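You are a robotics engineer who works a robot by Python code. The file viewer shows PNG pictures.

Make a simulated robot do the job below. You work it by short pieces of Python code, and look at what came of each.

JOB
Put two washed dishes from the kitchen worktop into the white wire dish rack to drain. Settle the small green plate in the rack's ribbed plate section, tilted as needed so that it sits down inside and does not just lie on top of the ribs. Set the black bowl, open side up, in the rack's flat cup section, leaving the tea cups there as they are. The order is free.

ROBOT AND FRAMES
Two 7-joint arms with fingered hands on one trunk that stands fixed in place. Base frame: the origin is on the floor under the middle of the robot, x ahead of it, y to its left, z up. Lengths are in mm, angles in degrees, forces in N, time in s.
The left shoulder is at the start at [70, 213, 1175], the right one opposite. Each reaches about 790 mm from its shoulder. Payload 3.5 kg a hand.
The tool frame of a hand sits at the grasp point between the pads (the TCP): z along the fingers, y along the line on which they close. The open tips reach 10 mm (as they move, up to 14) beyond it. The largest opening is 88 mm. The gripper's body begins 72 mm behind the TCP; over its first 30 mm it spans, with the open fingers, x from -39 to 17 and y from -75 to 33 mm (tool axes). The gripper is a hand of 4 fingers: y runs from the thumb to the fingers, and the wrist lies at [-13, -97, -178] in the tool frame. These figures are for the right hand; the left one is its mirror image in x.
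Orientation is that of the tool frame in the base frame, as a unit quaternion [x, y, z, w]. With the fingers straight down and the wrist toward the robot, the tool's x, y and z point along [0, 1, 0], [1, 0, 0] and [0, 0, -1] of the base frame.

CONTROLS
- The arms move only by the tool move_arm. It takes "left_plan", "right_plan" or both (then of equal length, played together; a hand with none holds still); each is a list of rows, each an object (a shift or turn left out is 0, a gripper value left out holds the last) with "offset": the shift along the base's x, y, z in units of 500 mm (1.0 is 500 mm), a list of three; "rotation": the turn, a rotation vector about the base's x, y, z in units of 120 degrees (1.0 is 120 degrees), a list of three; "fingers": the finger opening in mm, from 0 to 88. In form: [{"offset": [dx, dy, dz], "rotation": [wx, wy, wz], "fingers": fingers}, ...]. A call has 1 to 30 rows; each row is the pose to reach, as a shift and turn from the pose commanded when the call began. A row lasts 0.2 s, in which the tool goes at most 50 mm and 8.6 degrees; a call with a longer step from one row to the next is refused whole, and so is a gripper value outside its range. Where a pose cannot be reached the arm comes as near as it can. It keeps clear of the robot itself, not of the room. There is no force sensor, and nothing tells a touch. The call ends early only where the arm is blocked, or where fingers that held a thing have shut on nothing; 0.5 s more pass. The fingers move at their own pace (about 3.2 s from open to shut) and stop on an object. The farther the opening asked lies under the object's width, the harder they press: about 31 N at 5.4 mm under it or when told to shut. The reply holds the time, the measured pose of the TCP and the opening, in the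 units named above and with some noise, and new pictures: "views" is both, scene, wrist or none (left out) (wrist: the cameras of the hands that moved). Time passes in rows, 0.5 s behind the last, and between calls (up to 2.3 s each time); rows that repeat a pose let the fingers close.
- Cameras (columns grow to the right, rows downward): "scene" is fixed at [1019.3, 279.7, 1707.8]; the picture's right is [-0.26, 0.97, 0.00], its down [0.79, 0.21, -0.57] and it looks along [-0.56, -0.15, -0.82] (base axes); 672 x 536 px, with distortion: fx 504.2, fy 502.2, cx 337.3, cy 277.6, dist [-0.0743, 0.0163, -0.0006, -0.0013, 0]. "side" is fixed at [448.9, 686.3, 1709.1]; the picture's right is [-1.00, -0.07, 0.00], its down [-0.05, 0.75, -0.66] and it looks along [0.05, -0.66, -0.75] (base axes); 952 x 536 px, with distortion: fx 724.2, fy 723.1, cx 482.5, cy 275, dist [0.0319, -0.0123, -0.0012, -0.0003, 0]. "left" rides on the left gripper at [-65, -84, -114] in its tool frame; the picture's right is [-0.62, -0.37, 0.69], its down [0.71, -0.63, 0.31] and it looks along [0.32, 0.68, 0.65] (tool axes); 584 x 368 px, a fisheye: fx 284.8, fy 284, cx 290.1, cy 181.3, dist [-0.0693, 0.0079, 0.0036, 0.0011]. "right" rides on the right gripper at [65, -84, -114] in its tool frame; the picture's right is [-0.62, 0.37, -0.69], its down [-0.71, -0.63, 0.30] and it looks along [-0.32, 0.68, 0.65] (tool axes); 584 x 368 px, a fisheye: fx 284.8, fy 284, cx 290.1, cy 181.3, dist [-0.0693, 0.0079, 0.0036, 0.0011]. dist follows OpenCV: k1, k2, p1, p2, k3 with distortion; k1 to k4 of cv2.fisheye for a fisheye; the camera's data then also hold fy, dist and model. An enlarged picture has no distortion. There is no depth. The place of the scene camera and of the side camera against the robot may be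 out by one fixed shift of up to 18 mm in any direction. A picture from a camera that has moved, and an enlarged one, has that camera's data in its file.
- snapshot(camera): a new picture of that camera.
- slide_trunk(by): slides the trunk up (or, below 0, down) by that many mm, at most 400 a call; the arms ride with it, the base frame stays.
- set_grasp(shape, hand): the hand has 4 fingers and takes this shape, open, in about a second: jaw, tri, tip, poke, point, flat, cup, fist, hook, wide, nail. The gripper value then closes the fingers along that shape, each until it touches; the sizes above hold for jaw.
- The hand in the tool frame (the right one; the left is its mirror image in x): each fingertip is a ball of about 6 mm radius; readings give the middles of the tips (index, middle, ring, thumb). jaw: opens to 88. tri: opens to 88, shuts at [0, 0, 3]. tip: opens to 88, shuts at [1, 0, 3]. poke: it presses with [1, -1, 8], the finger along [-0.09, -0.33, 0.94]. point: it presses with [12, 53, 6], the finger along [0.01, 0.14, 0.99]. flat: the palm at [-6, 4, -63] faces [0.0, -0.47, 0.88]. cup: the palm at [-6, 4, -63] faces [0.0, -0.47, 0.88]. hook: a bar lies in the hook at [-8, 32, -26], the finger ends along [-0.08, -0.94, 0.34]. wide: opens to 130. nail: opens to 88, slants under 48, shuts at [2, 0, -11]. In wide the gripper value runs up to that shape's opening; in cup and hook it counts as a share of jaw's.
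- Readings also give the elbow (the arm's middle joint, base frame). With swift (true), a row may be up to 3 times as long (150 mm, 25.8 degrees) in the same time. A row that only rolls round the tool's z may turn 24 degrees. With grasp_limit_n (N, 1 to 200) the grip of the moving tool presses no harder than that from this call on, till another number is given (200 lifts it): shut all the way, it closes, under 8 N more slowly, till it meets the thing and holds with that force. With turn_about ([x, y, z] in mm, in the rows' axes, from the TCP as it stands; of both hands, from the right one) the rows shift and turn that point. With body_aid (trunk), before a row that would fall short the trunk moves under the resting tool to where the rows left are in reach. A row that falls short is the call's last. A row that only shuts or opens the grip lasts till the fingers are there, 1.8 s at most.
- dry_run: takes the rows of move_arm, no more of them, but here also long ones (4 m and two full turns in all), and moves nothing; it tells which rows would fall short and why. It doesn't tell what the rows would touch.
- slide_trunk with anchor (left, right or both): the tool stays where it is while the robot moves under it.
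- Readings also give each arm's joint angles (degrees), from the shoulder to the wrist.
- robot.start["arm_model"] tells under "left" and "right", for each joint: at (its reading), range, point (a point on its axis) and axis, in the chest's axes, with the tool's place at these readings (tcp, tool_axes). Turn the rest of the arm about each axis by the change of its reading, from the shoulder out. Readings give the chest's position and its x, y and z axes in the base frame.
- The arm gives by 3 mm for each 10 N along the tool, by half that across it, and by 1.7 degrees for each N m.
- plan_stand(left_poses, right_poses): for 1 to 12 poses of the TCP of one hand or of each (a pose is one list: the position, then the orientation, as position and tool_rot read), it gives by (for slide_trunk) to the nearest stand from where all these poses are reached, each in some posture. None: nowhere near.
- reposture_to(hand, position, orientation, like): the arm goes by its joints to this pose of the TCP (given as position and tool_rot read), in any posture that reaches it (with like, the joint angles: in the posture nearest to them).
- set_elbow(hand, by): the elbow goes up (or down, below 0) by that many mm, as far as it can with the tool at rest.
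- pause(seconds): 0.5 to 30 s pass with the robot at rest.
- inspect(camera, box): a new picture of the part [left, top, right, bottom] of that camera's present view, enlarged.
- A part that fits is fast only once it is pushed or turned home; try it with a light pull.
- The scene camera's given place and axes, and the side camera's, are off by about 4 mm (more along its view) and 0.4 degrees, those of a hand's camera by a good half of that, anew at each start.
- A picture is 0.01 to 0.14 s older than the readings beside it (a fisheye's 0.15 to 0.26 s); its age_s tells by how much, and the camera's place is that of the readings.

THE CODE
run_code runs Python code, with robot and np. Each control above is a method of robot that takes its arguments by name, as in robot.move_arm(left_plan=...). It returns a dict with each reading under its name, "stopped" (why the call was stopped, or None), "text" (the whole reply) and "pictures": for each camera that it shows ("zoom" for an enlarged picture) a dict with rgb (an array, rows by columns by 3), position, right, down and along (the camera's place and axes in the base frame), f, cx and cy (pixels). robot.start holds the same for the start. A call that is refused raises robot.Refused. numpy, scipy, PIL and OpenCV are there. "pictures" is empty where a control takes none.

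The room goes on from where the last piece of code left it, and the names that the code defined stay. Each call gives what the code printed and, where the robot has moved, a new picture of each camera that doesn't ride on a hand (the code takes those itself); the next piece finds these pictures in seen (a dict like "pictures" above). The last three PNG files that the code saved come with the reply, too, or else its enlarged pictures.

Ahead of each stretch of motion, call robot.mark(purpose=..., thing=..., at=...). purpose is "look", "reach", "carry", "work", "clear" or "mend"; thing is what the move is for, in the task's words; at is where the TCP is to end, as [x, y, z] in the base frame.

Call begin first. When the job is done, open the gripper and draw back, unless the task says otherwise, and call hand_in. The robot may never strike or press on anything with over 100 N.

Request:
begin()

```text
The code runs in /workdir/runs/start0.
clock: 0.0
left_position: [381.7, 412.5, 1188.9]
left_tool_rot: [0.707, 0.707, 0.0, 0.0]
left_finger_gap: 87.8
left_shape: jaw
left_fingertips: [[-4.8, 49.0, 2.5], [9.1, 50.4, 2.8], [22.7, 50.8, 0.1], [0.5, -50.5, 0.9]]
left_joint angles: [160.7, -7.5, -74.4, 113.4, -66.3, -26.3, -16.8]
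left_elbow: [173.7, 203.5, 1451.7]
right_position: [459.6, -59.0, 1202.6]
right_tool_rot: [0.707, 0.707, -0.001, 0.0]
right_finger_gap: 87.8
right_shape: jaw
right_fingertips: [[4.8, 48.9, 2.2], [-9.1, 49.5, 2.8], [-22.9, 49.5, 0.4], [0.1, -49.5, 1.5]]
right_joint angles: [155.6, 16.6, 64.7, 105.6, 66.7, -21.9, -2.6]
right_elbow: [201.2, -272.3, 1434.7]
trunk travel left (down, up): [-738.0, 102.0]
chest position: [2.3, 0.2, 1174.1]
chest axes: [[1.0, 0.0, -0.0022], [0.0, 1.0, -0.0007], [0.0022, 0.0007, 1.0]]
at 0 s; pictures: scene, side
```

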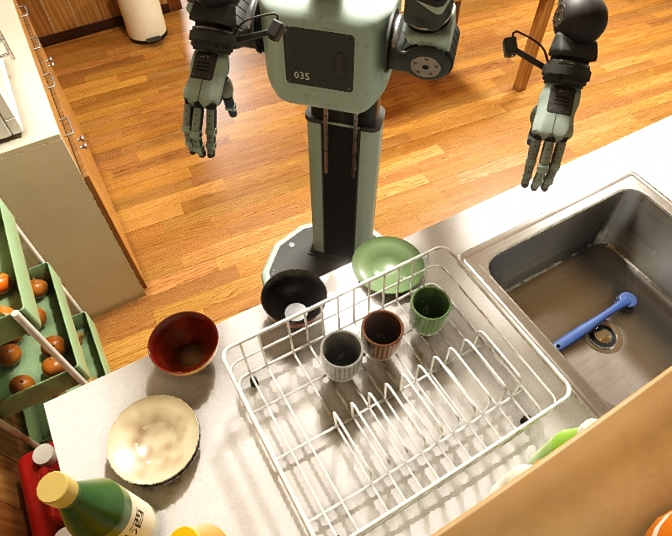

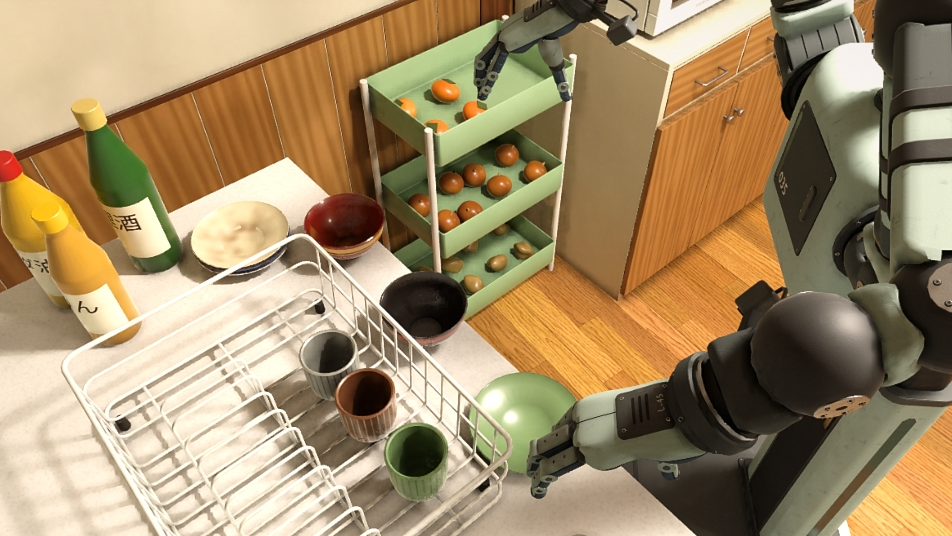

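```python
import json, cv2
from PIL import Image
print(robot.start.keys())
for k,v in robot.start['pictures'].items():
    print(k, {a:(b if a!='rgb' else b.shape) for a,b in v.items()})
print(robot.start['arm_model'])
Z={}
def zoom(cam, box, name):
    r=robot.inspect(camera=cam, box=box)
    p=r['pictures']['zoom']; Z[name]=p
    Image.fromarray(p['rgb']).save(name+'.png')
    print(name,{a:(b if a!='rgb' else b.shape) for a,b in p.items()})
    return p
zoom('scene',[240,215,470,395],'z1')
zoom('side',[350,250,610,500],'z2')
zoom('scene',[210,230,590,536],'z3')
```

```text
dict_keys(['stopped', 'text', 'clock', 'left_position', 'left_tool_rot', 'left_finger_gap', 'left_shape', 'left_fingertips', 'left_joint angles', 'left_elbow', 'right_position', 'right_tool_rot', 'right_finger_gap', 'right_shape', 'right_fingertips', 'right_joint angles', 'right_elbow', 'trunk travel left (down, up)', 'chest position', 'chest axes', 'pictures', 'arm_model'])
scene {'position': array([1019.3,  279.7, 1707.8]), 'right': array([-0.2556,  0.9668,  0.    ]), 'down': array([ 0.7915,  0.2092, -0.5743]), 'along': array([-0.5552, -0.1468, -0.8187]), 'f': 504.2, 'cx': 337.3, 'cy': 277.6, 'fy': 502.2, 'dist': array([-0.0743,  0.0163, -0.0006, -0.0013,  0.    ]), 'model': 'radial', 'age_s': 0.049, 'rgb': (536, 672, 3)}
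right {'position': array([ 376.5,    5.3, 1317.5]), 'right': array([ 0.3692, -0.6188,  0.6933]), 'down': array([-0.6299, -0.7152, -0.3029]), 'along': array([ 0.6834, -0.3249, -0.6538]), 'f': 284.8, 'cx': 290.1, 'cy': 181.3, 'fy': 284.0, 'dist': array([-0.0693,  0.0079,  0.0036,  0.0011]), 'model': 'fisheye', 'age_s': 0.205, 'rgb': (368, 584, 3)}
left {'position': array([ 298. ,  349.1, 1303.4]), 'right': array([-0.3684, -0.6207, -0.6921]), 'down': array([-0.6313,  0.7135, -0.304 ]), 'along': array([ 0.6825,  0.325 , -0.6547]), 'f': 284.8, 'cx': 290.1, 'cy': 181.3, 'fy': 284.0, 'dist': array([-0.0693,  0.0079,  0.0036,  0.0011]), 'model': 'fisheye', 'age_s': 0.19, 'rgb': (368, 584, 3)}
side {'position': array([ 448.9,  686.3, 1709.1]), 'right': array([-0.9974, -0.072 ,  0.    ]), 'down': array([-0.054 ,  0.7482, -0.6613]), 'along': array([ 0.0476, -0.6596, -0.7501]), 'f': 724.2, 'cx': 482.5, 'cy': 275.0, 'fy': 723.1, 'dist': array([ 0.0319, -0.0123, -0.0012, -0.0003,  0.    ]), 'model': 'radial', 'age_s': 0.08, 'rgb': (536, 952, 3)}
{'left': {'at': [160.73, -7.46, -74.4, 113.36, -66.35, -26.3, -16.82], 'range': [[-66.0, 170.0], [-23.0, 147.0], [-147.0, 147.0], [2.0, 144.0], [-84.0, 84.0], [-115.0, 115.0], [-172.0, 172.0]], 'point': [[67.4, 144.6, 0.4], [67.4, 212.1, 0.5], [96.1, 200.5, 83.4], [171.8, 201.2, 277.7], [215.3, 414.4, 226.9], [278.9, 423.7, 193.8], [312.2, 423.8, 150.0]], 'axis': [[0.0, -1.0, -0.0007], [-0.9447, -0.0002, 0.328], [-0.3252, 0.1305, -0.9366], [-0.8984, 0.2664, 0.349], [0.4155, 0.2588, 0.872], [0.2304, -0.9573, 0.1744], [-0.6047, -0.0005, 0.7965]], 'slides': [False, False, False, False, False, False, False], 'tcp': [376.5, 411.2, 16.3], 'tool_axes': [[0.0001, 1.0, 0.0007], [1.0, -0.0001, 0.0036], [0.0036, 0.0007, -1.0]]}, 'right': {'at': [155.58,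 16.59, 64.66, 105.58, 66.74, -21.89, -2.63], 'range': [[-66.0, 170.0], [-23.0, 147.0], [-147.0, 147.0], [2.0, 144.0], [-84.0, 84.0], [-115.0, 115.0], [-172.0, 172.0]], 'point': [[67.4, -146.2, 0.2], [67.4, -213.7, 0.2], [102.3, -239.0, 77.5], [198.1, -273.1, 259.6], [295.3, -72.4, 245.2], [357.4, -73.6, 208.0], [390.6, -73.6, 164.2]], 'axis': [[0.0, -1.0, -0.0007], [0.9115, 0.0003, -0.4114], [0.3943, -0.2862, 0.8733], [-0.7735, 0.4098, 0.4835], [-0.513, 0.043, -0.8573], [-0.0364, -0.9989, -0.0284], [0.6046, 0.0006, -0.7966]], 'slides': [False, False, False, False, False, False, False], 'tcp': [454.8, -60.9, 30.5], 'tool_axes': [[-0.0001, 1.0, 0.0007], [1.0, 0.0001, 0.0034], [0.0034, 0.0007, -1.0]]}}
z1 {'position': array([1019.3,  279.7, 1707.8]), 'right': array([-0.2556,  0.9668,  0.    ]), 'down': array([ 0.7915,  0.2092, -0.5743]), 'along': array([-0.5552, -0.1468, -0.8187]), 'f': 1460.1, 'cx': 283.3, 'cy': 187.9, 'age_s': 0.049, 'rgb': (538, 672, 3)}
z2 {'position': array([ 448.9,  686.3, 1709.1]), 'right': array([-0.9974, -0.072 ,  0.    ]), 'down': array([-0.054 ,  0.7482, -0.6613]), 'along': array([ 0.0476, -0.6596, -0.7501]), 'f': 1554.8, 'cx': 481.3, 'cy': 53.6, 'age_s': 0.08, 'rgb': (537, 952, 3)}
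z3 {'position': array([1019.3,  279.7, 1707.8]), 'right': array([-0.2556,  0.9668,  0.    ]), 'down': array([ 0.7915,  0.2092, -0.5743]), 'along': array([-0.5552, -0.1468, -0.8187]), 'f': 850.5, 'cx': 223.7, 'cy': 82.1, 'age_s': 0.049, 'rgb': (538, 672, 3)}
at 0 s; pictures: z1.png, z2.png, z3.png
```

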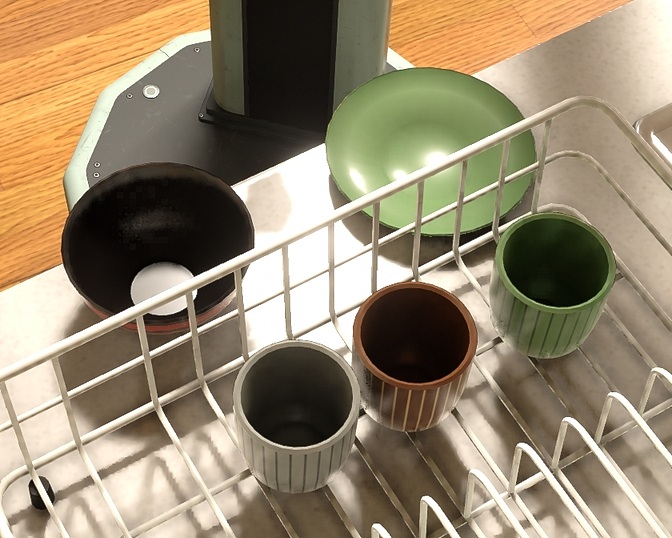

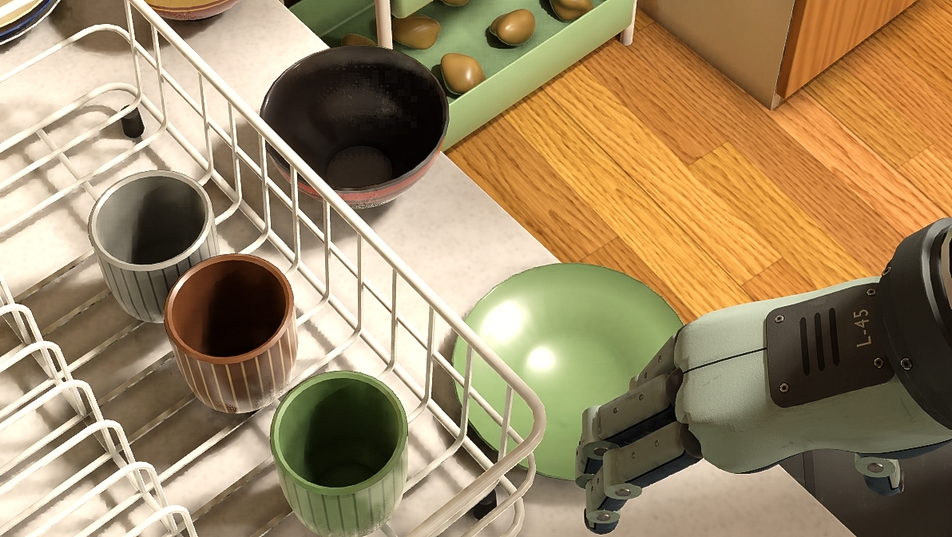

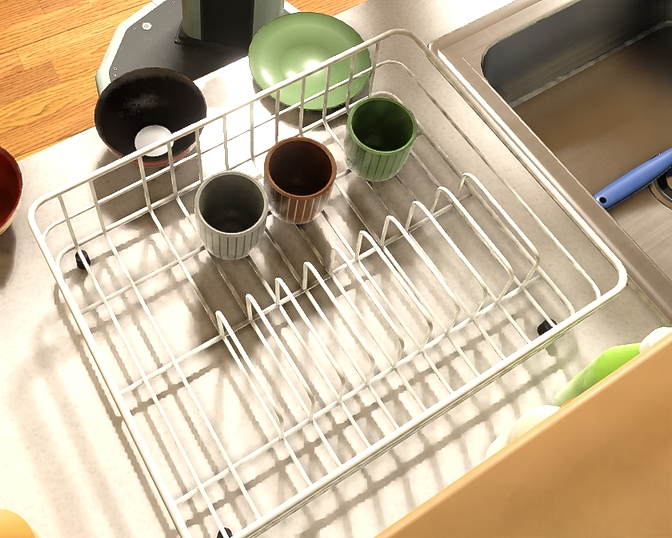

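```python
S0=robot.start['pictures']
a=np.vstack([S0['left']['rgb'],S0['right']['rgb']])
Image.fromarray(a).resize((584*2,368*4),Image.LANCZOS).save('hands.png')
zoom('side',[50,300,400,536],'z4')
zoom('scene',[315,320,545,500],'z5')
```

```text
z4 {'position': array([ 448.9,  686.3, 1709.1]), 'right': array([-0.9974, -0.072 ,  0.    ]), 'down': array([-0.054 ,  0.7482, -0.6613]), 'along': array([ 0.0476, -0.6596, -0.7501]), 'f': 1650.2, 'cx': 1057.3, 'cy': -57.2, 'age_s': 0.08, 'rgb': (537, 952, 3)}
z5 {'position': array([1019.3,  279.7, 1707.8]), 'right': array([-0.2556,  0.9668,  0.    ]), 'down': array([ 0.7915,  0.2092, -0.5743]), 'along': array([-0.5552, -0.1468, -0.8187]), 'f': 1432.5, 'cx': 63.9, 'cy': -118.3, 'age_s': 0.049, 'rgb': (538, 672, 3)}
at 0 s; pictures: hands.png, z4.png, z5.png
```

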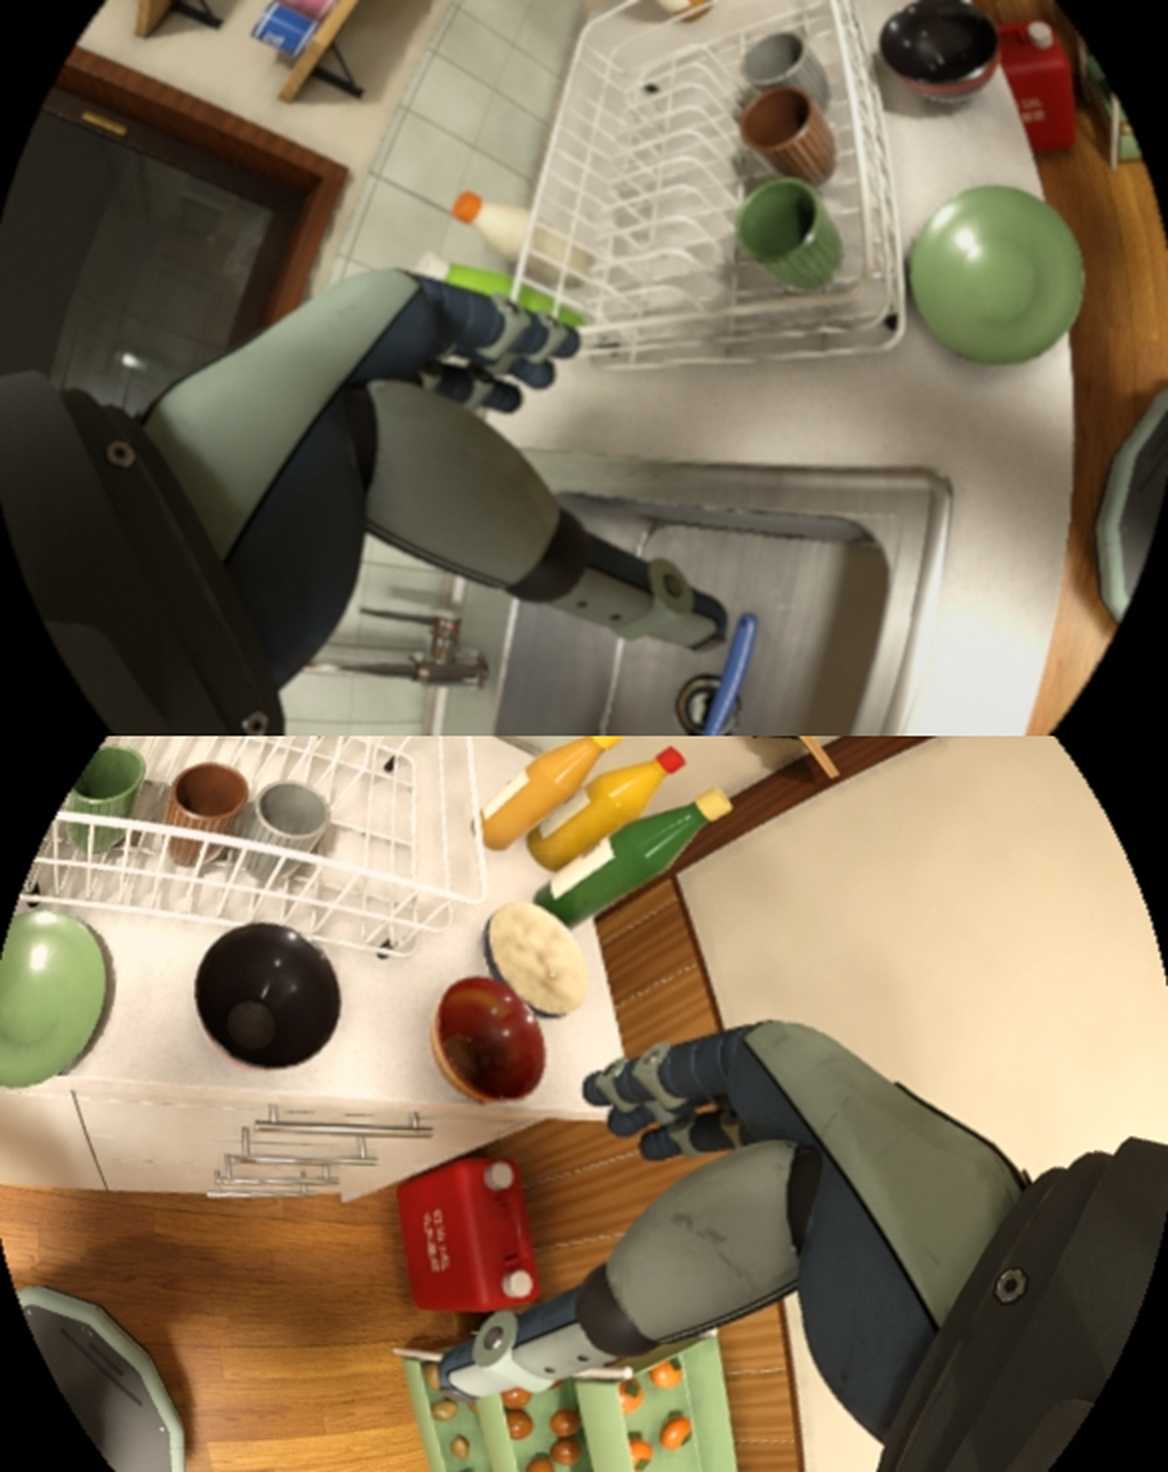

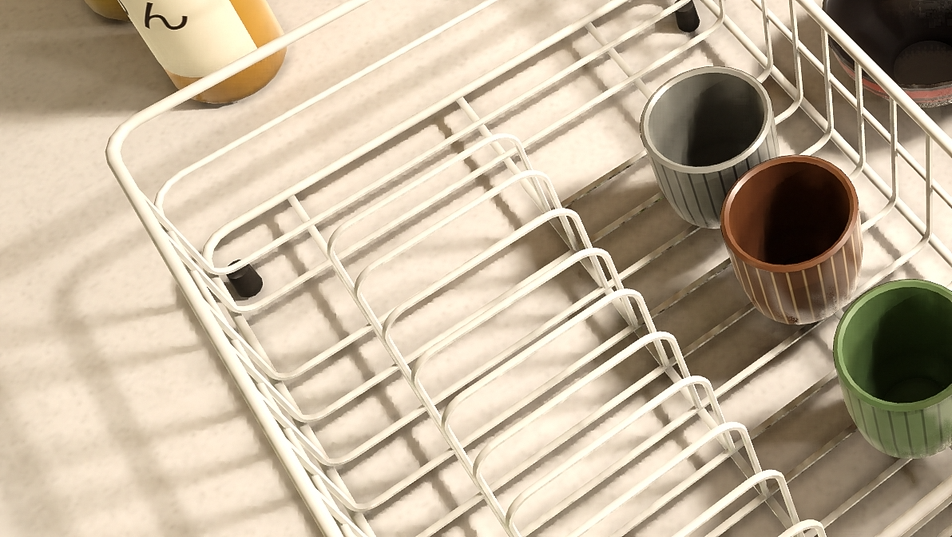

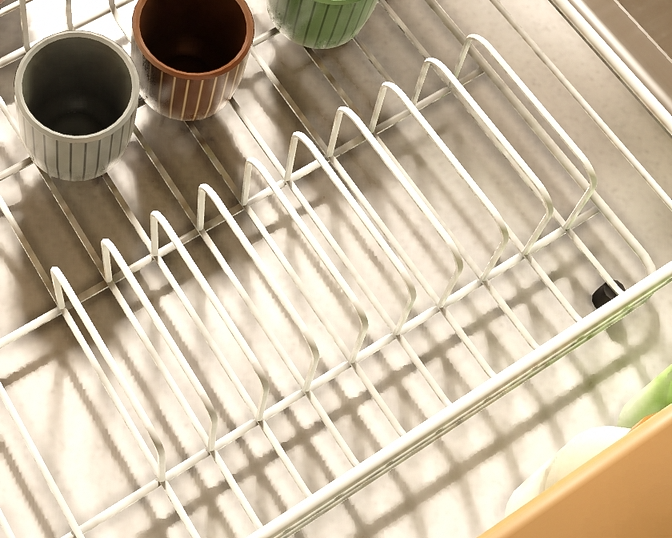

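```python
from scipy.optimize import least_squares
from scipy.spatial.transform import Rotation as Rot
def Kof(p): return np.array([[p['f'],0,p['cx']],[0,p.get('fy',p['f']),p['cy']],[0,0,1.]])
def Rof(p): return np.array([p['right'],p['down'],p['along']],float)
def ray(p,u,v):
    K=Kof(p); pt=np.array([[[u,v]]],float)
    m=p.get('model')
    if m=='fisheye': n=cv2.fisheye.undistortPoints(pt,K,np.array(p['dist'],float))[0,0]
    elif m=='radial': n=cv2.undistortPoints(pt,K,np.array(p['dist'],float))[0,0]
    else: n=[(u-p['cx'])/p['f'],(v-p['cy'])/p.get('fy',p['f'])]
    d=Rof(p).T@np.array([n[0],n[1],1.]); return np.array(p['position'],float),d/np.linalg.norm(d)
def proj(p,X):
    X=np.atleast_2d(np.array(X,float)); c=(X-np.array(p['position']))@Rof(p).T
    m=p.get('model'); K=Kof(p)
    if m=='fisheye':
        r=np.hypot(c[:,0],c[:,1]); th=np.arctan2(r,c[:,2]); k=p['dist']
        td=th*(1+k[0]*th**2+k[1]*th**4+k[2]*th**6+k[3]*th**8)
        n=c[:,:2]*(td/np.maximum(r,1e-9))[:,None]
    else:
        n=c[:,:2]/c[:,2:3]
        if m=='radial':
            k1,k2,p1,p2,k3=p['dist']; x,y=n.T; r2=x*x+y*y; f=1+k1*r2+k2*r2**2+k3*r2**3
            n=np.c_[x*f+2*p1*x*y+p2*(r2+2*x*x), y*f+p1*(r2+2*y*y)+2*p2*x*y]
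    return n*[K[0,0],K[1,1]]+[K[0,2],K[1,2]]
def tri(*obs):
    A=np.zeros((3,3));b=np.zeros(3);rs=[]
    for p,u,v in obs:
        o,d=ray(p,u,v); M=np.eye(3)-np.outer(d,d);A+=M;b+=M@o;rs.append((o,M))
    X=np.linalg.solve(A,b); return X,[float(np.linalg.norm(M@(X-o))) for o,M in rs]
def onz(p,u,v,z):
    o,d=ray(p,u,v); return o+d*(z-o[2])/d[2]
np.set_printoptions(precision=1,suppress=True,linewidth=150)
sc,sd,L0,R0=S0['scene'],S0['side'],S0['left'],S0['right']
z1,z2,z3,z4,z5=[Z['z%d'%i] for i in range(1,6)]
print('gray cup',tri((z1,297,394),(z2,151,220)))
print('brown cup',tri((z1,415,335),(z2,229,308)))
print('green cup',tri((z1,555,261),(z2,339,432)))
print('bowl',tri((z1,158,244),(z2,354,119)))
print('plate',tri((z1,431,151),(z2,572,370)))
print('foot',tri((z1,42,497),(z2,133,130)))
print('hand cams: gray',tri((L0,386,29),(R0,146,38)), 'brown',tri((L0,388,59),(R0,105,28)),'green',tri((L0,388,111),(R0,54,19)))
print('bowl',tri((L0,469,20),(R0,134,129)))
zoom('scene',[345,228,435,300],'pl_sc')
zoom('side',[455,360,595,485],'pl_sd')
zoom('left',[440,80,560,195],'pl_l')
```

```text
gray cup (array([668.3, 195.5, 997.2]), [1.5136311875034076, 1.5136311875034956])
brown cup (array([615.2, 249. , 996.2]), [0.7881734366131191, 0.7881734366130819])
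green cup (array([546.9, 316.9, 996. ]), [0.8174137218696914, 0.8174137218696367])
bowl (array([571.1,  82.8, 956.6]), [1.434622670563711, 1.4346226705638256])
plate (array([429. , 227.1, 916.8]), [1.0709615760575828, 1.0709615760575166])
foot (array([724.9,  57.1, 901.3]), [2.7543970837852183, 2.7543970837852787])
hand cams: gray (array([ 674.6,  192.8, 1004. ]), [2.9010953381285396, 2.9010953381284086]) brown (array([ 620.2,  245.4, 1005.8]), [1.9610688659728246, 1.9610688659731528]) green (array([ 554.8,  314.2, 1003.3]), [1.1575363683429523, 1.1575363683434157])
bowl (array([575.4,  81.1, 969.3]), [1.8027292987216272, 1.8027292987214747])
pl_sc {'position': array([1019.3,  279.7, 1707.8]), 'right': array([-0.3,  1. ,  0. ]), 'down': array([ 0.8,  0.2, -0.6]), 'along': array([-0.6, -0.1, -0.8]), 'f': 3735.6, 'cx': -56.3, 'cy': 370.0, 'age_s': 0.049, 'rgb': (538, 672, 3)}
pl_sd {'position': array([ 448.9,  686.3, 1709.1]), 'right': array([-1. , -0.1,  0. ]), 'down': array([-0.1,  0.7, -0.7]), 'along': array([ 0. , -0.7, -0.8]), 'f': 3111.7, 'cx': 293.4, 'cy': -365.7, 'age_s': 0.08, 'rgb': (537, 952, 3)}
pl_l {'position': array([ 298. ,  349.1, 1303.4]), 'right': array([-0.4, -0.6, -0.7]), 'down': array([-0.6,  0.7, -0.3]), 'along': array([ 0.7,  0.3, -0.7]), 'f': 505.4, 'cx': -301.1, 'cy': 438.0, 'age_s': 0.19, 'rgb': (584, 584, 3)}
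at 0 s; pictures: pl_sc.png, pl_sd.png, pl_l.png
```

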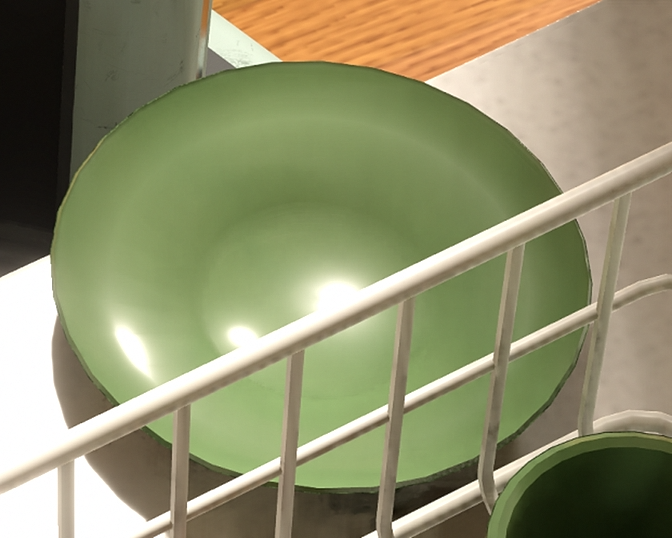

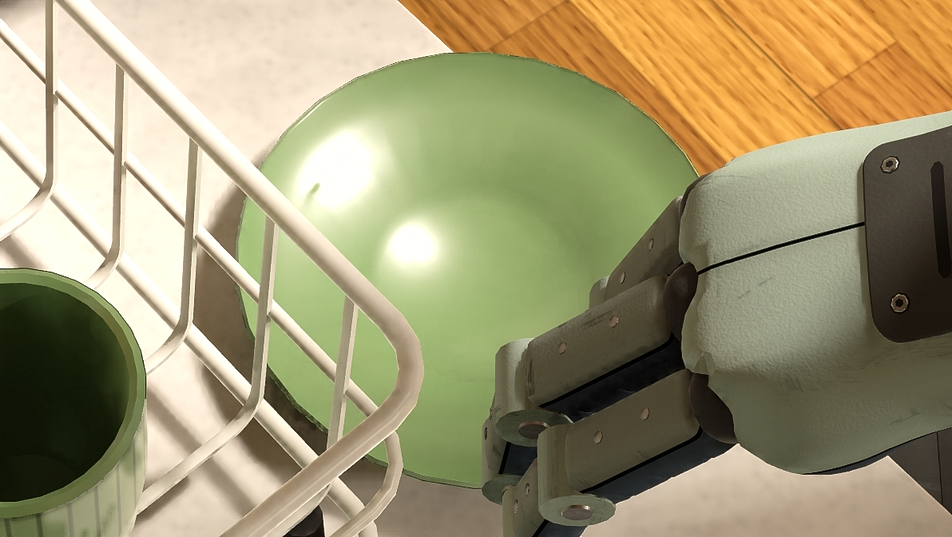

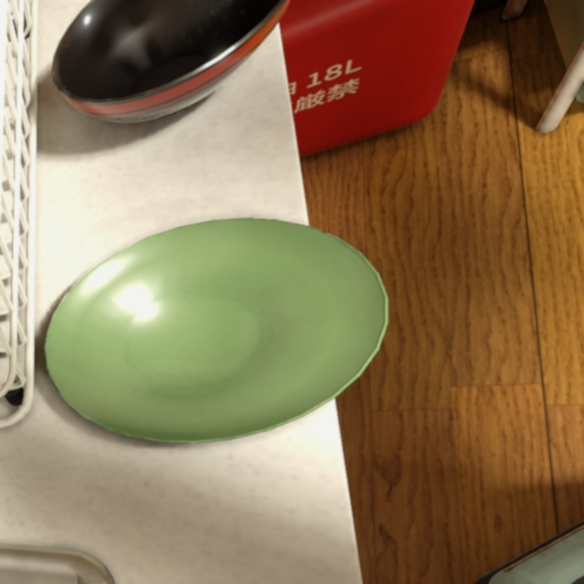

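```python
def zoom(cam, box, name):
    r=robot.inspect(camera=cam, box=box)
    p=r['pictures']['zoom']; Z[name]=p
    Image.fromarray(p['rgb']).save(name+'.png')
    return p
zoom('scene',[250,262,340,334],'bw_sc')
zoom('side',[365,262,485,357],'bw_sd')
zoom('right',[85,80,185,180],'bw_r')
```

```text
at 0 s; pictures: bw_sc.png, bw_sd.png, bw_r.png
```

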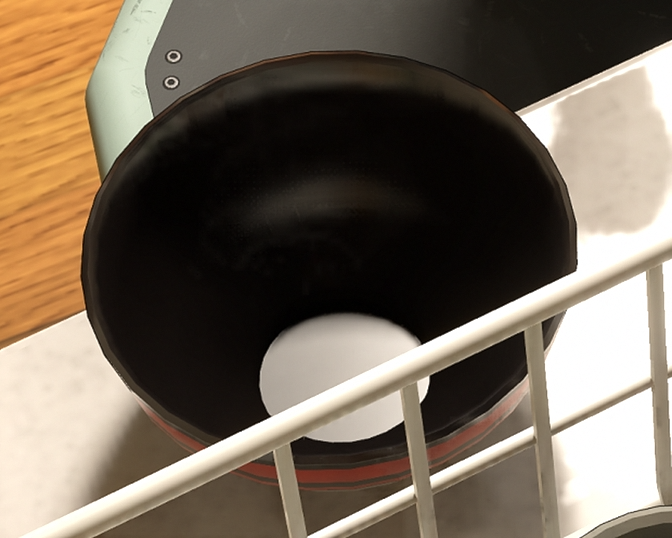

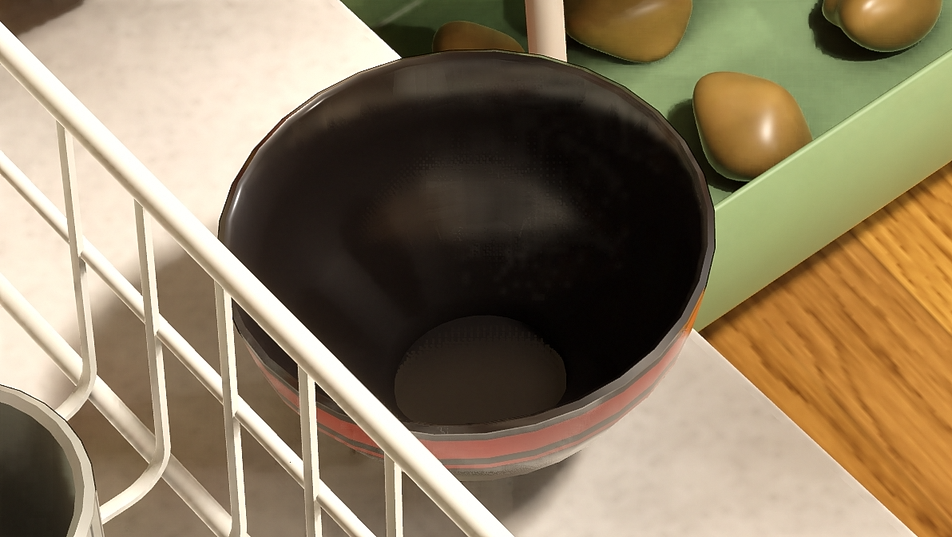

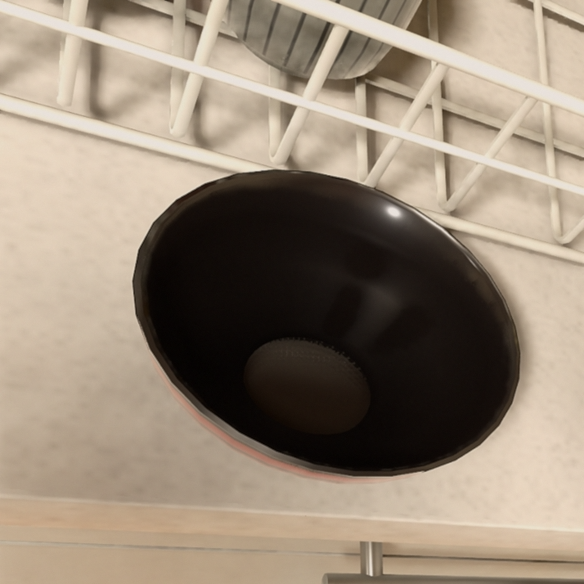

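```python
zoom('right',[60,0,260,130],'rk_r')
zoom('left',[250,0,460,195],'rk_l')
zoom('side',[50,220,530,536],'rk_sd')
```

```text
at 0 s; pictures: rk_r.png, rk_l.png, rk_sd.png
```

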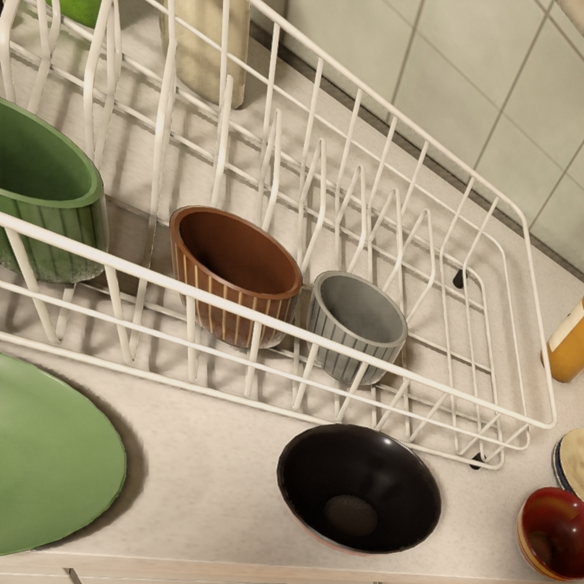

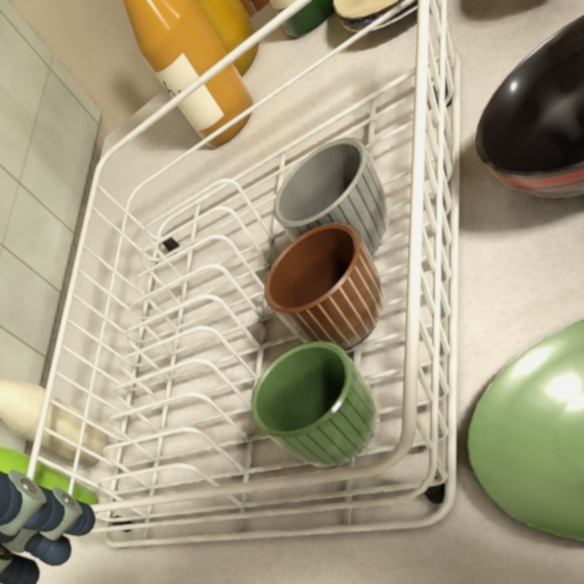

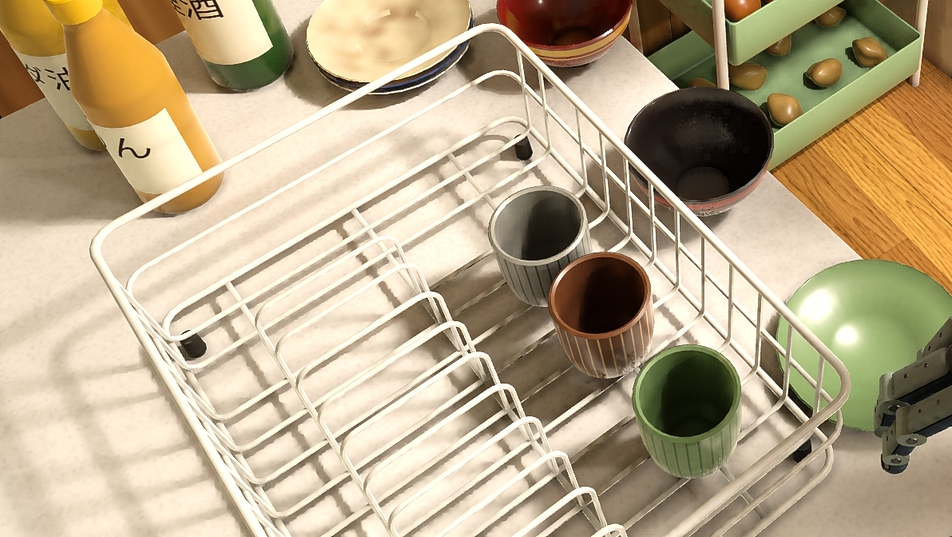

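```python
def tips(r,h):
    Rm=Rot.from_quat(r[h+'_tool_rot']).as_matrix()
    return np.array(r[h+'_position'])+np.array(r[h+'_fingertips'])@Rm.T
def over(p,pts,name,scale=1,lines=[],col=(255,0,0)):
    im=cv2.resize(p['rgb'],None,fx=scale,fy=scale,interpolation=cv2.INTER_CUBIC).copy()
    for L in lines:
        uv=(proj(p,L)+.5)*scale-.5
        cv2.polylines(im,[np.round(np.clip(uv,-1e4,1e4)*16).astype(np.int32)],False,col,1,cv2.LINE_AA,4)
    if len(pts):
        for u in (proj(p,pts)+.5)*scale-.5: cv2.circle(im,tuple(int(round(x)) for x in u),2,(0,255,255),-1)
    Image.fromarray(im).save(name+'.png'); return im
TL,TR=tips(robot.start,'left'),tips(robot.start,'right')
print(TL,TR)
for cam,box,n,T in [('scene',[165,85,255,165],'tr_sc',TR),('scene',[500,125,590,200],'tl_sc',TL),('side',[455,30,595,110],'tr_sd',TR)]:
    p=zoom(cam,box,n); over(p,T,n); print(n,proj(p,T))
```

```text
[[ 430.7  407.7 1186.4]
 [ 432.1  421.6 1186.1]
 [ 432.5  435.2 1188.8]
 [ 331.2  413.  1188. ]] [[ 508.5  -54.2 1200.3]
 [ 509.1  -68.1 1199.7]
 [ 509.1  -81.9 1202.2]
 [ 410.1  -58.9 1201.2]]
tr_sc [[331.9 475.7]
 [275.3 468.9]
 [217.5 450.4]
 [472.4 208. ]]
tl_sc [[171.8 420.1]
 [238.  437.6]
 [308.2 441.3]
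 [218.8 119.9]]
tr_sd [[155.4 411.9]
 [158.  369.7]
 [163.7 314.6]
 [708.5 415.7]]
at 0 s; pictures: tr_sc.png, tl_sc.png, tr_sd.png
```

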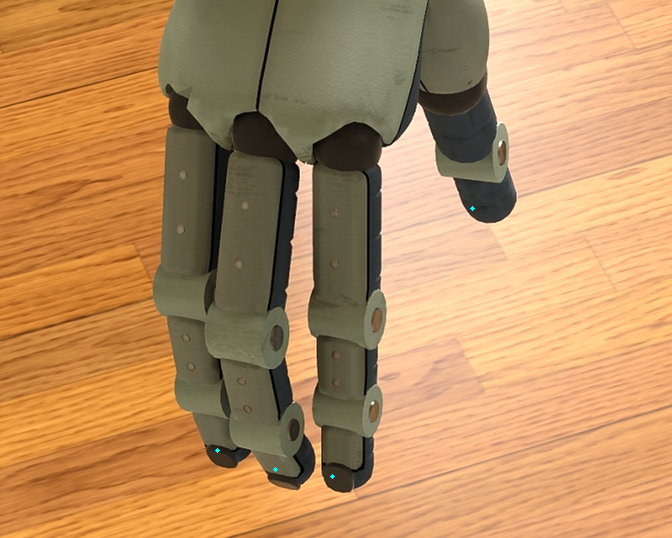

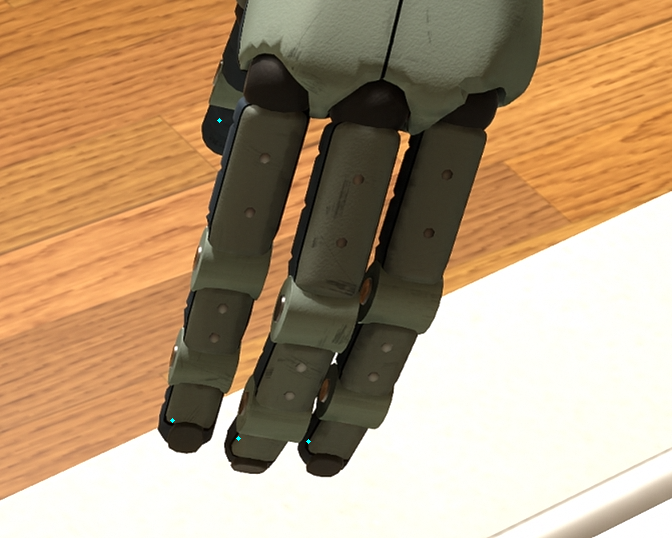

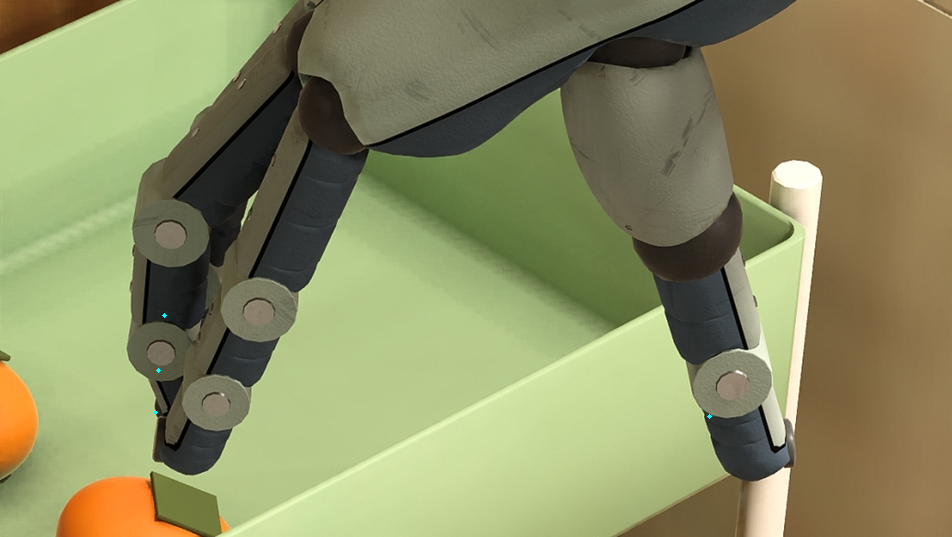

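```python
camof={'z1':'scene','z2':'side','z3':'scene','z4':'side','z5':'scene','pl_sc':'scene','pl_sd':'side','pl_l':'left','bw_sc':'scene','bw_sd':'side','bw_r':'right','rk_r':'right','rk_l':'left','rk_sd':'side','tr_sc':'scene','tl_sc':'scene','tr_sd':'side'}
circ={
'bowl':{'bw_sc':[(82,262),(88,315),(135,395),(110,170),(155,115),(215,74),(300,52),(380,53),(455,73),(520,117),(560,172),(577,232),(575,270)],
 'bw_sd':[(219,232),(232,185),(270,135),(330,88),(400,58),(480,50),(560,60),(630,88),(680,135),(708,185),(715,235),(700,295),(660,355),(600,402),(520,430),(450,439)],
 'bw_r':[(133,280),(150,230),(190,190),(250,171),(310,172),(380,190),(445,228),(495,280),(520,345),(515,400),(485,442),(430,470),(370,477),(300,465),(230,435),(170,375),(140,320)]},
'bowlbot':{'bw_sc':[(260,380),(280,335),(345,313),(410,335),(429,375),(400,425),(340,442)],'bw_sd':[(395,385),(420,335),(480,316),(545,338),(566,378)],'bw_r':[(245,375),(265,343),(300,338),(350,360),(371,400),(350,428),(315,434),(270,415)]},
'plate':{'pl_sc':[(51,265),(62,205),(100,143),(160,98),(235,68),(305,61),(380,70),(455,95),(520,140),(565,200),(590,280),(580,350),(550,405),(500,447),(430,478),(340,491),(250,482),(160,442),(95,383),(62,325)],
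 'pl_sd':[(237,250),(262,165),(320,103),(400,62),(480,52),(560,66),(630,100),(685,155),(245,320),(290,400),(380,467),(470,487)],
 'pl_l':[(46,345),(65,295),(120,255),(185,227),(250,218),(315,228),(365,258),(388,310),(375,355),(335,398),(270,428),(195,442),(125,437),(70,405)]},
'gray':{'z1':[(233,392),(297,339),(360,395),(297,450)],'z2':[(88,225),(151,170),(215,215),(151,271)],'z4':[(641,122),(708,67),(775,120),(708,174)],'rk_r':[(312,288),(340,270),(385,292),(408,330),(385,348),(340,326)],'rk_l':[(275,210),(300,163),(345,139),(363,160),(340,202),(295,226)]},
'brown':{'z1':[(353,335),(415,281),(477,335),(415,389)],'z2':[(164,312),(229,253),(295,304),(229,364)],'z4':[(721,215),(790,155),(860,210),(790,271)],'rk_r':[(171,220),(200,206),(260,230),(302,278),(280,299)],'rk_l':[(266,292),(290,246),(335,224),(356,248),(330,294),(290,313)]},
'green':{'z1':[(494,260),(553,211),(616,262),(556,313)],'z2':[(270,435),(339,371),(408,428),(339,495)],'rk_l':[(252,405),(275,362),(320,341),(349,370),(325,418),(280,436)]}}
init={'bowl':[573,82,965,57],'bowlbot':[573,82,915,20],'plate':[430,227,925,70],'gray':[670,195,1000,36],'brown':[618,247,1000,36],'green':[550,315,1000,36]}
known=[('tr_sd',TR[0],(192,445)),('tr_sd',TR[3],(752,447)),('tr_sc',TR[0],(347,467)),('tr_sc',TR[3],(492,198)),('tl_sc',TL[0],(185,424))]
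cams=['scene','side','left','right']
def corr(p,dp,dr):
    q=dict(p); Rm=Rot.from_rotvec(np.radians(dr)).as_matrix()
    q['position']=np.array(p['position'])+dp
    for k in('right','down','along'): q[k]=Rm@np.array(p[k])
    return q
def unpack(x):
    sh=x[:3]; C={}
    for i,c in enumerate(cams):
        C[c]=(x[3+6*i:6+6*i]+(sh if i<2 else 0),x[6+6*i:9+6*i])
    return C,{k:x[27+4*i:31+4*i] for i,k in enumerate(init)}
def res(x):
    C,O=unpack(x); r=list(x[:3]/10)
    for i in range(4):
        r+=list(x[3+6*i:6+6*i]/(3 if i<2 else 1.6))+list(x[6+6*i:9+6*i]/(0.3 if i<2 else 0.17))
    P={n:corr(Z[n],*C[c]) for n,c in camof.items()}
    for k,d in circ.items():
        o=O[k]
        for n,pts in d.items():
            for u,v in pts:
                X=onz(P[n],u,v,o[2]); r.append((np.hypot(*(X[:2]-o[:2]))-o[3])/0.8)
    for n,X,uv in known:
        o,d=ray(P[n],*uv); e=(X-o)-d*((X-o)@d); r+=list(e/1.2)
    return np.array(r)
x0=np.r_[np.zeros(27),np.concatenate([init[k] for k in init])]
sol=least_squares(res,x0,loss='soft_l1'); C,O=unpack(sol.x)
np.set_printoptions(precision=2)
print(sol.x[:3],C); 
for k in O: print(k,O[k])
print(np.std(sol.fun),np.abs(sol.fun).max())
P={n:corr(Z[n],*C[c]) for n,c in camof.items()}
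```

```text
[ 5.66 -3.22 -1.06] {'scene': (array([ 4.55, -0.99, -1.58]), array([0.16, 0.27, 0.35])), 'side': (array([ 7.37, -6.06, -0.64]), array([-0.17, -0.07, -0.06])), 'left': (array([-0.59,  0.85, -1.13]), array([ 0.16, -0.1 , -0.01])), 'right': (array([ 1.91,  1.31, -1.  ]), array([ 0.05, -0.06, -0.04]))}
bowl [577.44  82.53 969.89  58.33]
bowlbot [577.72  82.46 913.38  20.4 ]
plate [435.4  223.81 929.25  70.05]
gray [ 673.59  194.21 1007.39   34.02]
brown [ 620.75  246.89 1006.52   33.79]
green [ 553.84  314.06 1006.6    33.82]
0.7753622472281043 3.7750261712049404
at 0 s; pictures: none, as the robot has not moved
```

```python
def T(*o): 
    X,e=tri(*[(P[n],u,v) for n,u,v in o]); return X,np.round(e,1)
print('rib1 near top',T(('z5',56,270),('z4',513,138)))
print('rib1 far top',T(('z5',161,452),('z4',331,240)))
print('rib2 near top',T(('z5',107,241),('z4',540,174)))
print('rib2 far top',T(('z5',213,421),('z4',358,283)))
print('rib5 near top',T(('z5',250,159),('z4',635,292)))
print('rib5 far top',T(('z5',364,325),('z4',445,418)))
print('rib9 near top',T(('z5',431,61),('z4',778,474)))
print('rib10 near top',T(('z5',473,37),('z4',818,523)))
print('foot1',T(('z1',42,497),('z2',133,131),('rk_r',478,463)))
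print('foot2',T(('rk_sd',195,350),('rk_r',459,283),('rk_l',173,247)))
print('foot3',T(('rk_sd',800,453),('rk_l',435,495)))
def Zc(cam,box,n):
    p=zoom(cam,box,n); P[n]=corr(p,*C[cam]); return P[n]
Zc('scene',[320,370,440,490],'ra'); Zc('scene',[410,325,530,445],'rb'); Zc('side',[150,345,370,536],'rc')
```

```text
rib1 near top (array([ 774.26,  209.29, 1000.15]), array([0.8, 0.8]))
rib1 far top (array([ 845.86,  278.84, 1003.03]), array([2.6, 2.6]))
rib2 near top (array([ 753.36,  230.79, 1001.57]), array([0.5, 0.5]))
rib2 far top (array([ 825.2 ,  299.85, 1000.8 ]), array([2.3, 2.3]))
rib5 near top (array([ 689.11,  293.12, 1000.29]), array([0.2, 0.2]))
rib5 far top (array([760.84, 363.73, 999.92]), array([1.1, 1.1]))
rib9 near top (array([603.95, 378.77, 999.29]), array([0.8, 0.8]))
rib10 near top (array([582.43, 399.7 , 999.32]), array([0.9, 0.9]))
foot1 (array([730.87,  58.25, 914.03]), array([0.7, 2.2, 2.2]))
foot2 (array([928.79, 256.55, 914.81]), array([1.2, 0.4, 1.3]))
foot3 (array([482.6 , 306.69, 914.11]), array([1., 1.]))
at 0 s; pictures: ra.png, rb.png, rc.png
```

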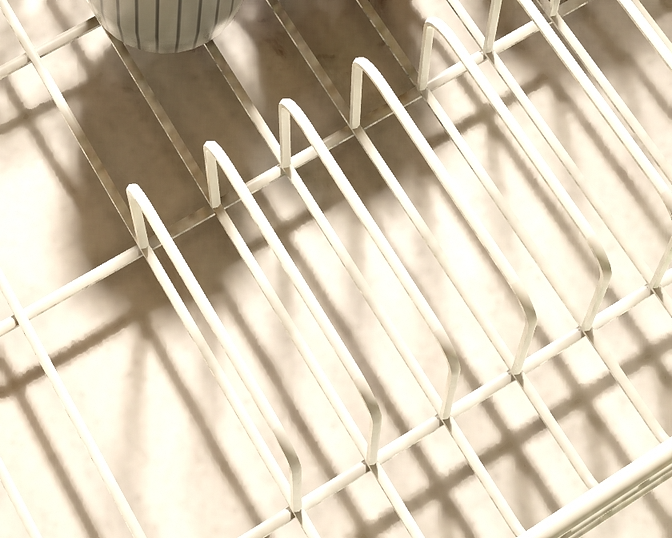

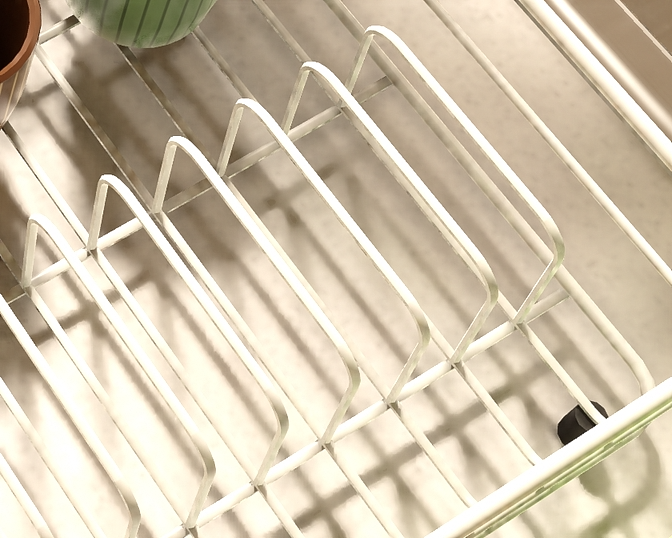

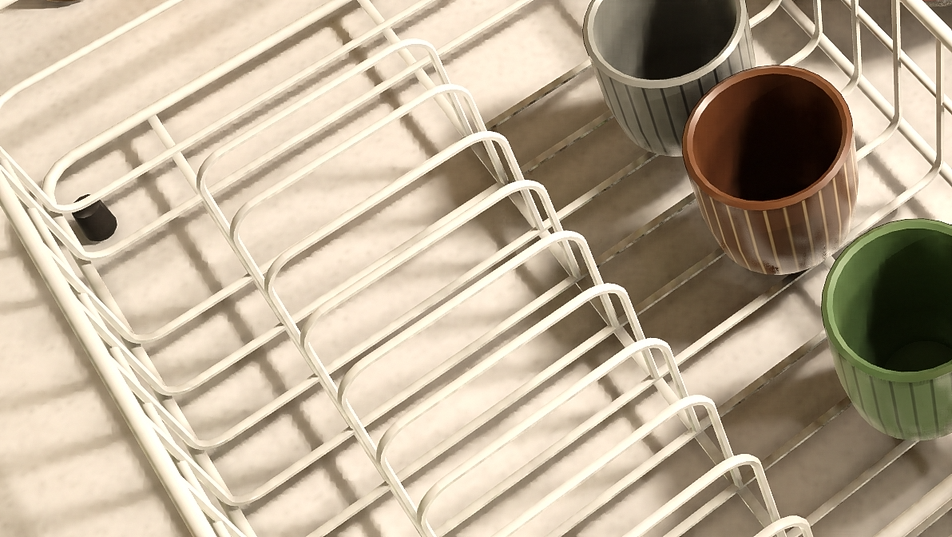

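```python
ang=np.radians(-44.9); U=np.array([np.cos(ang),np.sin(ang),0]); V=np.array([-np.sin(ang),np.cos(ang),0]); W=np.array([0,0,1.])
Mr=np.array([U,V,W])
def toR(X): return np.array(X)@Mr.T
def frR(X): return np.array(X,float)@Mr
for k in O: print(k,toR(O[k][:3]),O[k][3])
for X in ([730.87,58.25,914],[928.79,256.55,914.8],[482.6,306.7,914],[774.26,209.29,1000],[845.86,278.84,1003],[689.11,293.12,1000],[760.84,363.73,1000],[582.43,399.7,999.3]): print(toR(X))
def ona(n,u,v,a):
    o,d=ray(P[n],u,v); o=toR(o);d=toR(d); return o+d*(a-o[0])/d[0]
def line_u(*obs):
    A=[];b=[]
    for n,u,v in obs:
        o,d=ray(P[n],u,v);o=toR(o)[1:];d=toR(d)[1:]; nn=np.array([-d[1],d[0]]);nn/=np.linalg.norm(nn);A.append(nn);b.append(nn@o)
    A=np.array(A);b=np.array(b);x=np.linalg.lstsq(A,b,rcond=None)[0];return x,A@x-b
print('top rim near',line_u(('z1',100,330),('z1',500,136),('z2',200,68),('z2',450,316),('rk_r',50,243),('rk_r',450,390),('rk_l',415,300)))
print('mid near',line_u(('z1',100,375),('z1',480,193),('z2',220,131),('z2',410,331),('rk_r',80,318),('rk_r',420,418)))
print('bottom near',line_u(('bw_r',50,115),('bw_r',540,249),('z1',110,427),('z1',310,328),('z2',185,155),('z2',340,317)))
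print('counter edge',line_u(('z1',30,279),('z1',280,165),('z1',560,36),('z2',300,20),('z2',500,207),('pl_l',295,130),('pl_l',350,510),('bw_r',100,501),('bw_r',500,524)))
print('rib foot near',line_u(('ra',60,298),('ra',255,187),('rc',375,17),('rc',440,90)))
print('rib foot far',line_u(('ra',265,530),('ra',410,440),('rc',165,140),('rc',230,230)))
a10=toR([582.43,399.7,999])[0]
for uv in [(348,90),(368,35),(380,30),(395,40),(470,135),(550,230),(560,255),(550,275),(520,322)]: print('rib10',ona('rb',*uv,a10))
for uv in [(215,215),(201,182),(210,162),(230,147),(310,96),(390,49),(412,42),(432,52),(455,105),(470,135)]: print('rib1',ona('rc',*uv,a10+270))
```

```text
bowl [350.77 466.06 969.89] 58.32550541823854
bowlbot [351.01 466.21 913.38] 20.396459401746945
plate [150.43 465.87 929.25] 70.04909120149999
gray [ 340.04  613.04 1007.39] 34.016526793492574
brown [ 265.43  613.05 1006.52] 33.78959406284895
green [ 170.62  613.4  1006.6 ] 33.81542890475394
[476.59 557.16 914.  ]
[476.81 837.33 914.8 ]
[125.35 557.9  914.  ]
[ 400.71  694.78 1000.  ]
[ 402.33  794.58 1003.  ]
[ 281.22  694.05 1000.  ]
[ 282.19  794.7  1000.  ]
[130.42 694.24 999.3 ]
top rim near (array([ 538.84, 1030.88]), array([-0.32,  0.64, -0.72,  0.41,  1.44, -1.31, -0.1 ]))
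mid near (array([539.46, 981.28]), array([ 2.03, -0.33, -0.09, -1.76,  2.34, -2.05]))
bottom near (array([545.93, 929.47]), array([-0.31,  0.91,  2.22,  1.36, -2.51, -1.4 ]))
counter edge (array([414.58, 908.66]), array([ 0.3 , -0.63, -0.93,  0.68, -0.27,  1.33,  0.26, -0.22, -0.73]))
rib foot near (array([689.83, 914.02]), array([-0.05,  0.01, -1.42,  1.46]))
rib foot far (array([795.18, 921.11]), array([ 0.03, -0.05, -0.91,  0.92]))
rib10 [130.42 695.77 952.96]
rib10 [130.42 693.3  992.57]
rib10 [ 130.42  696.79 1001.81]
rib10 [ 130.42  703.91 1005.48]
rib10 [ 130.42  746.19 1002.65]
rib10 [ 130.42  787.89 1002.61]
rib10 [130.42 795.58 996.73]
rib10 [130.42 796.96 982.16]
rib10 [130.42 798.56 942.24]
rib1 [400.42 796.5  976.79]
rib1 [ 400.42  794.39 1000.09]
rib1 [ 400.42  787.82 1008.08]
rib1 [ 400.42  778.81 1009.7 ]
rib1 [ 400.42  743.72 1011.31]
rib1 [ 400.42  708.05 1010.73]
rib1 [ 400.42  698.95 1007.18]
rib1 [400.42 693.16 994.39]
rib1 [400.42 693.05 953.76]
rib1 [400.42 692.21 928.66]
at 0 s; pictures: none, as the robot has not moved
```

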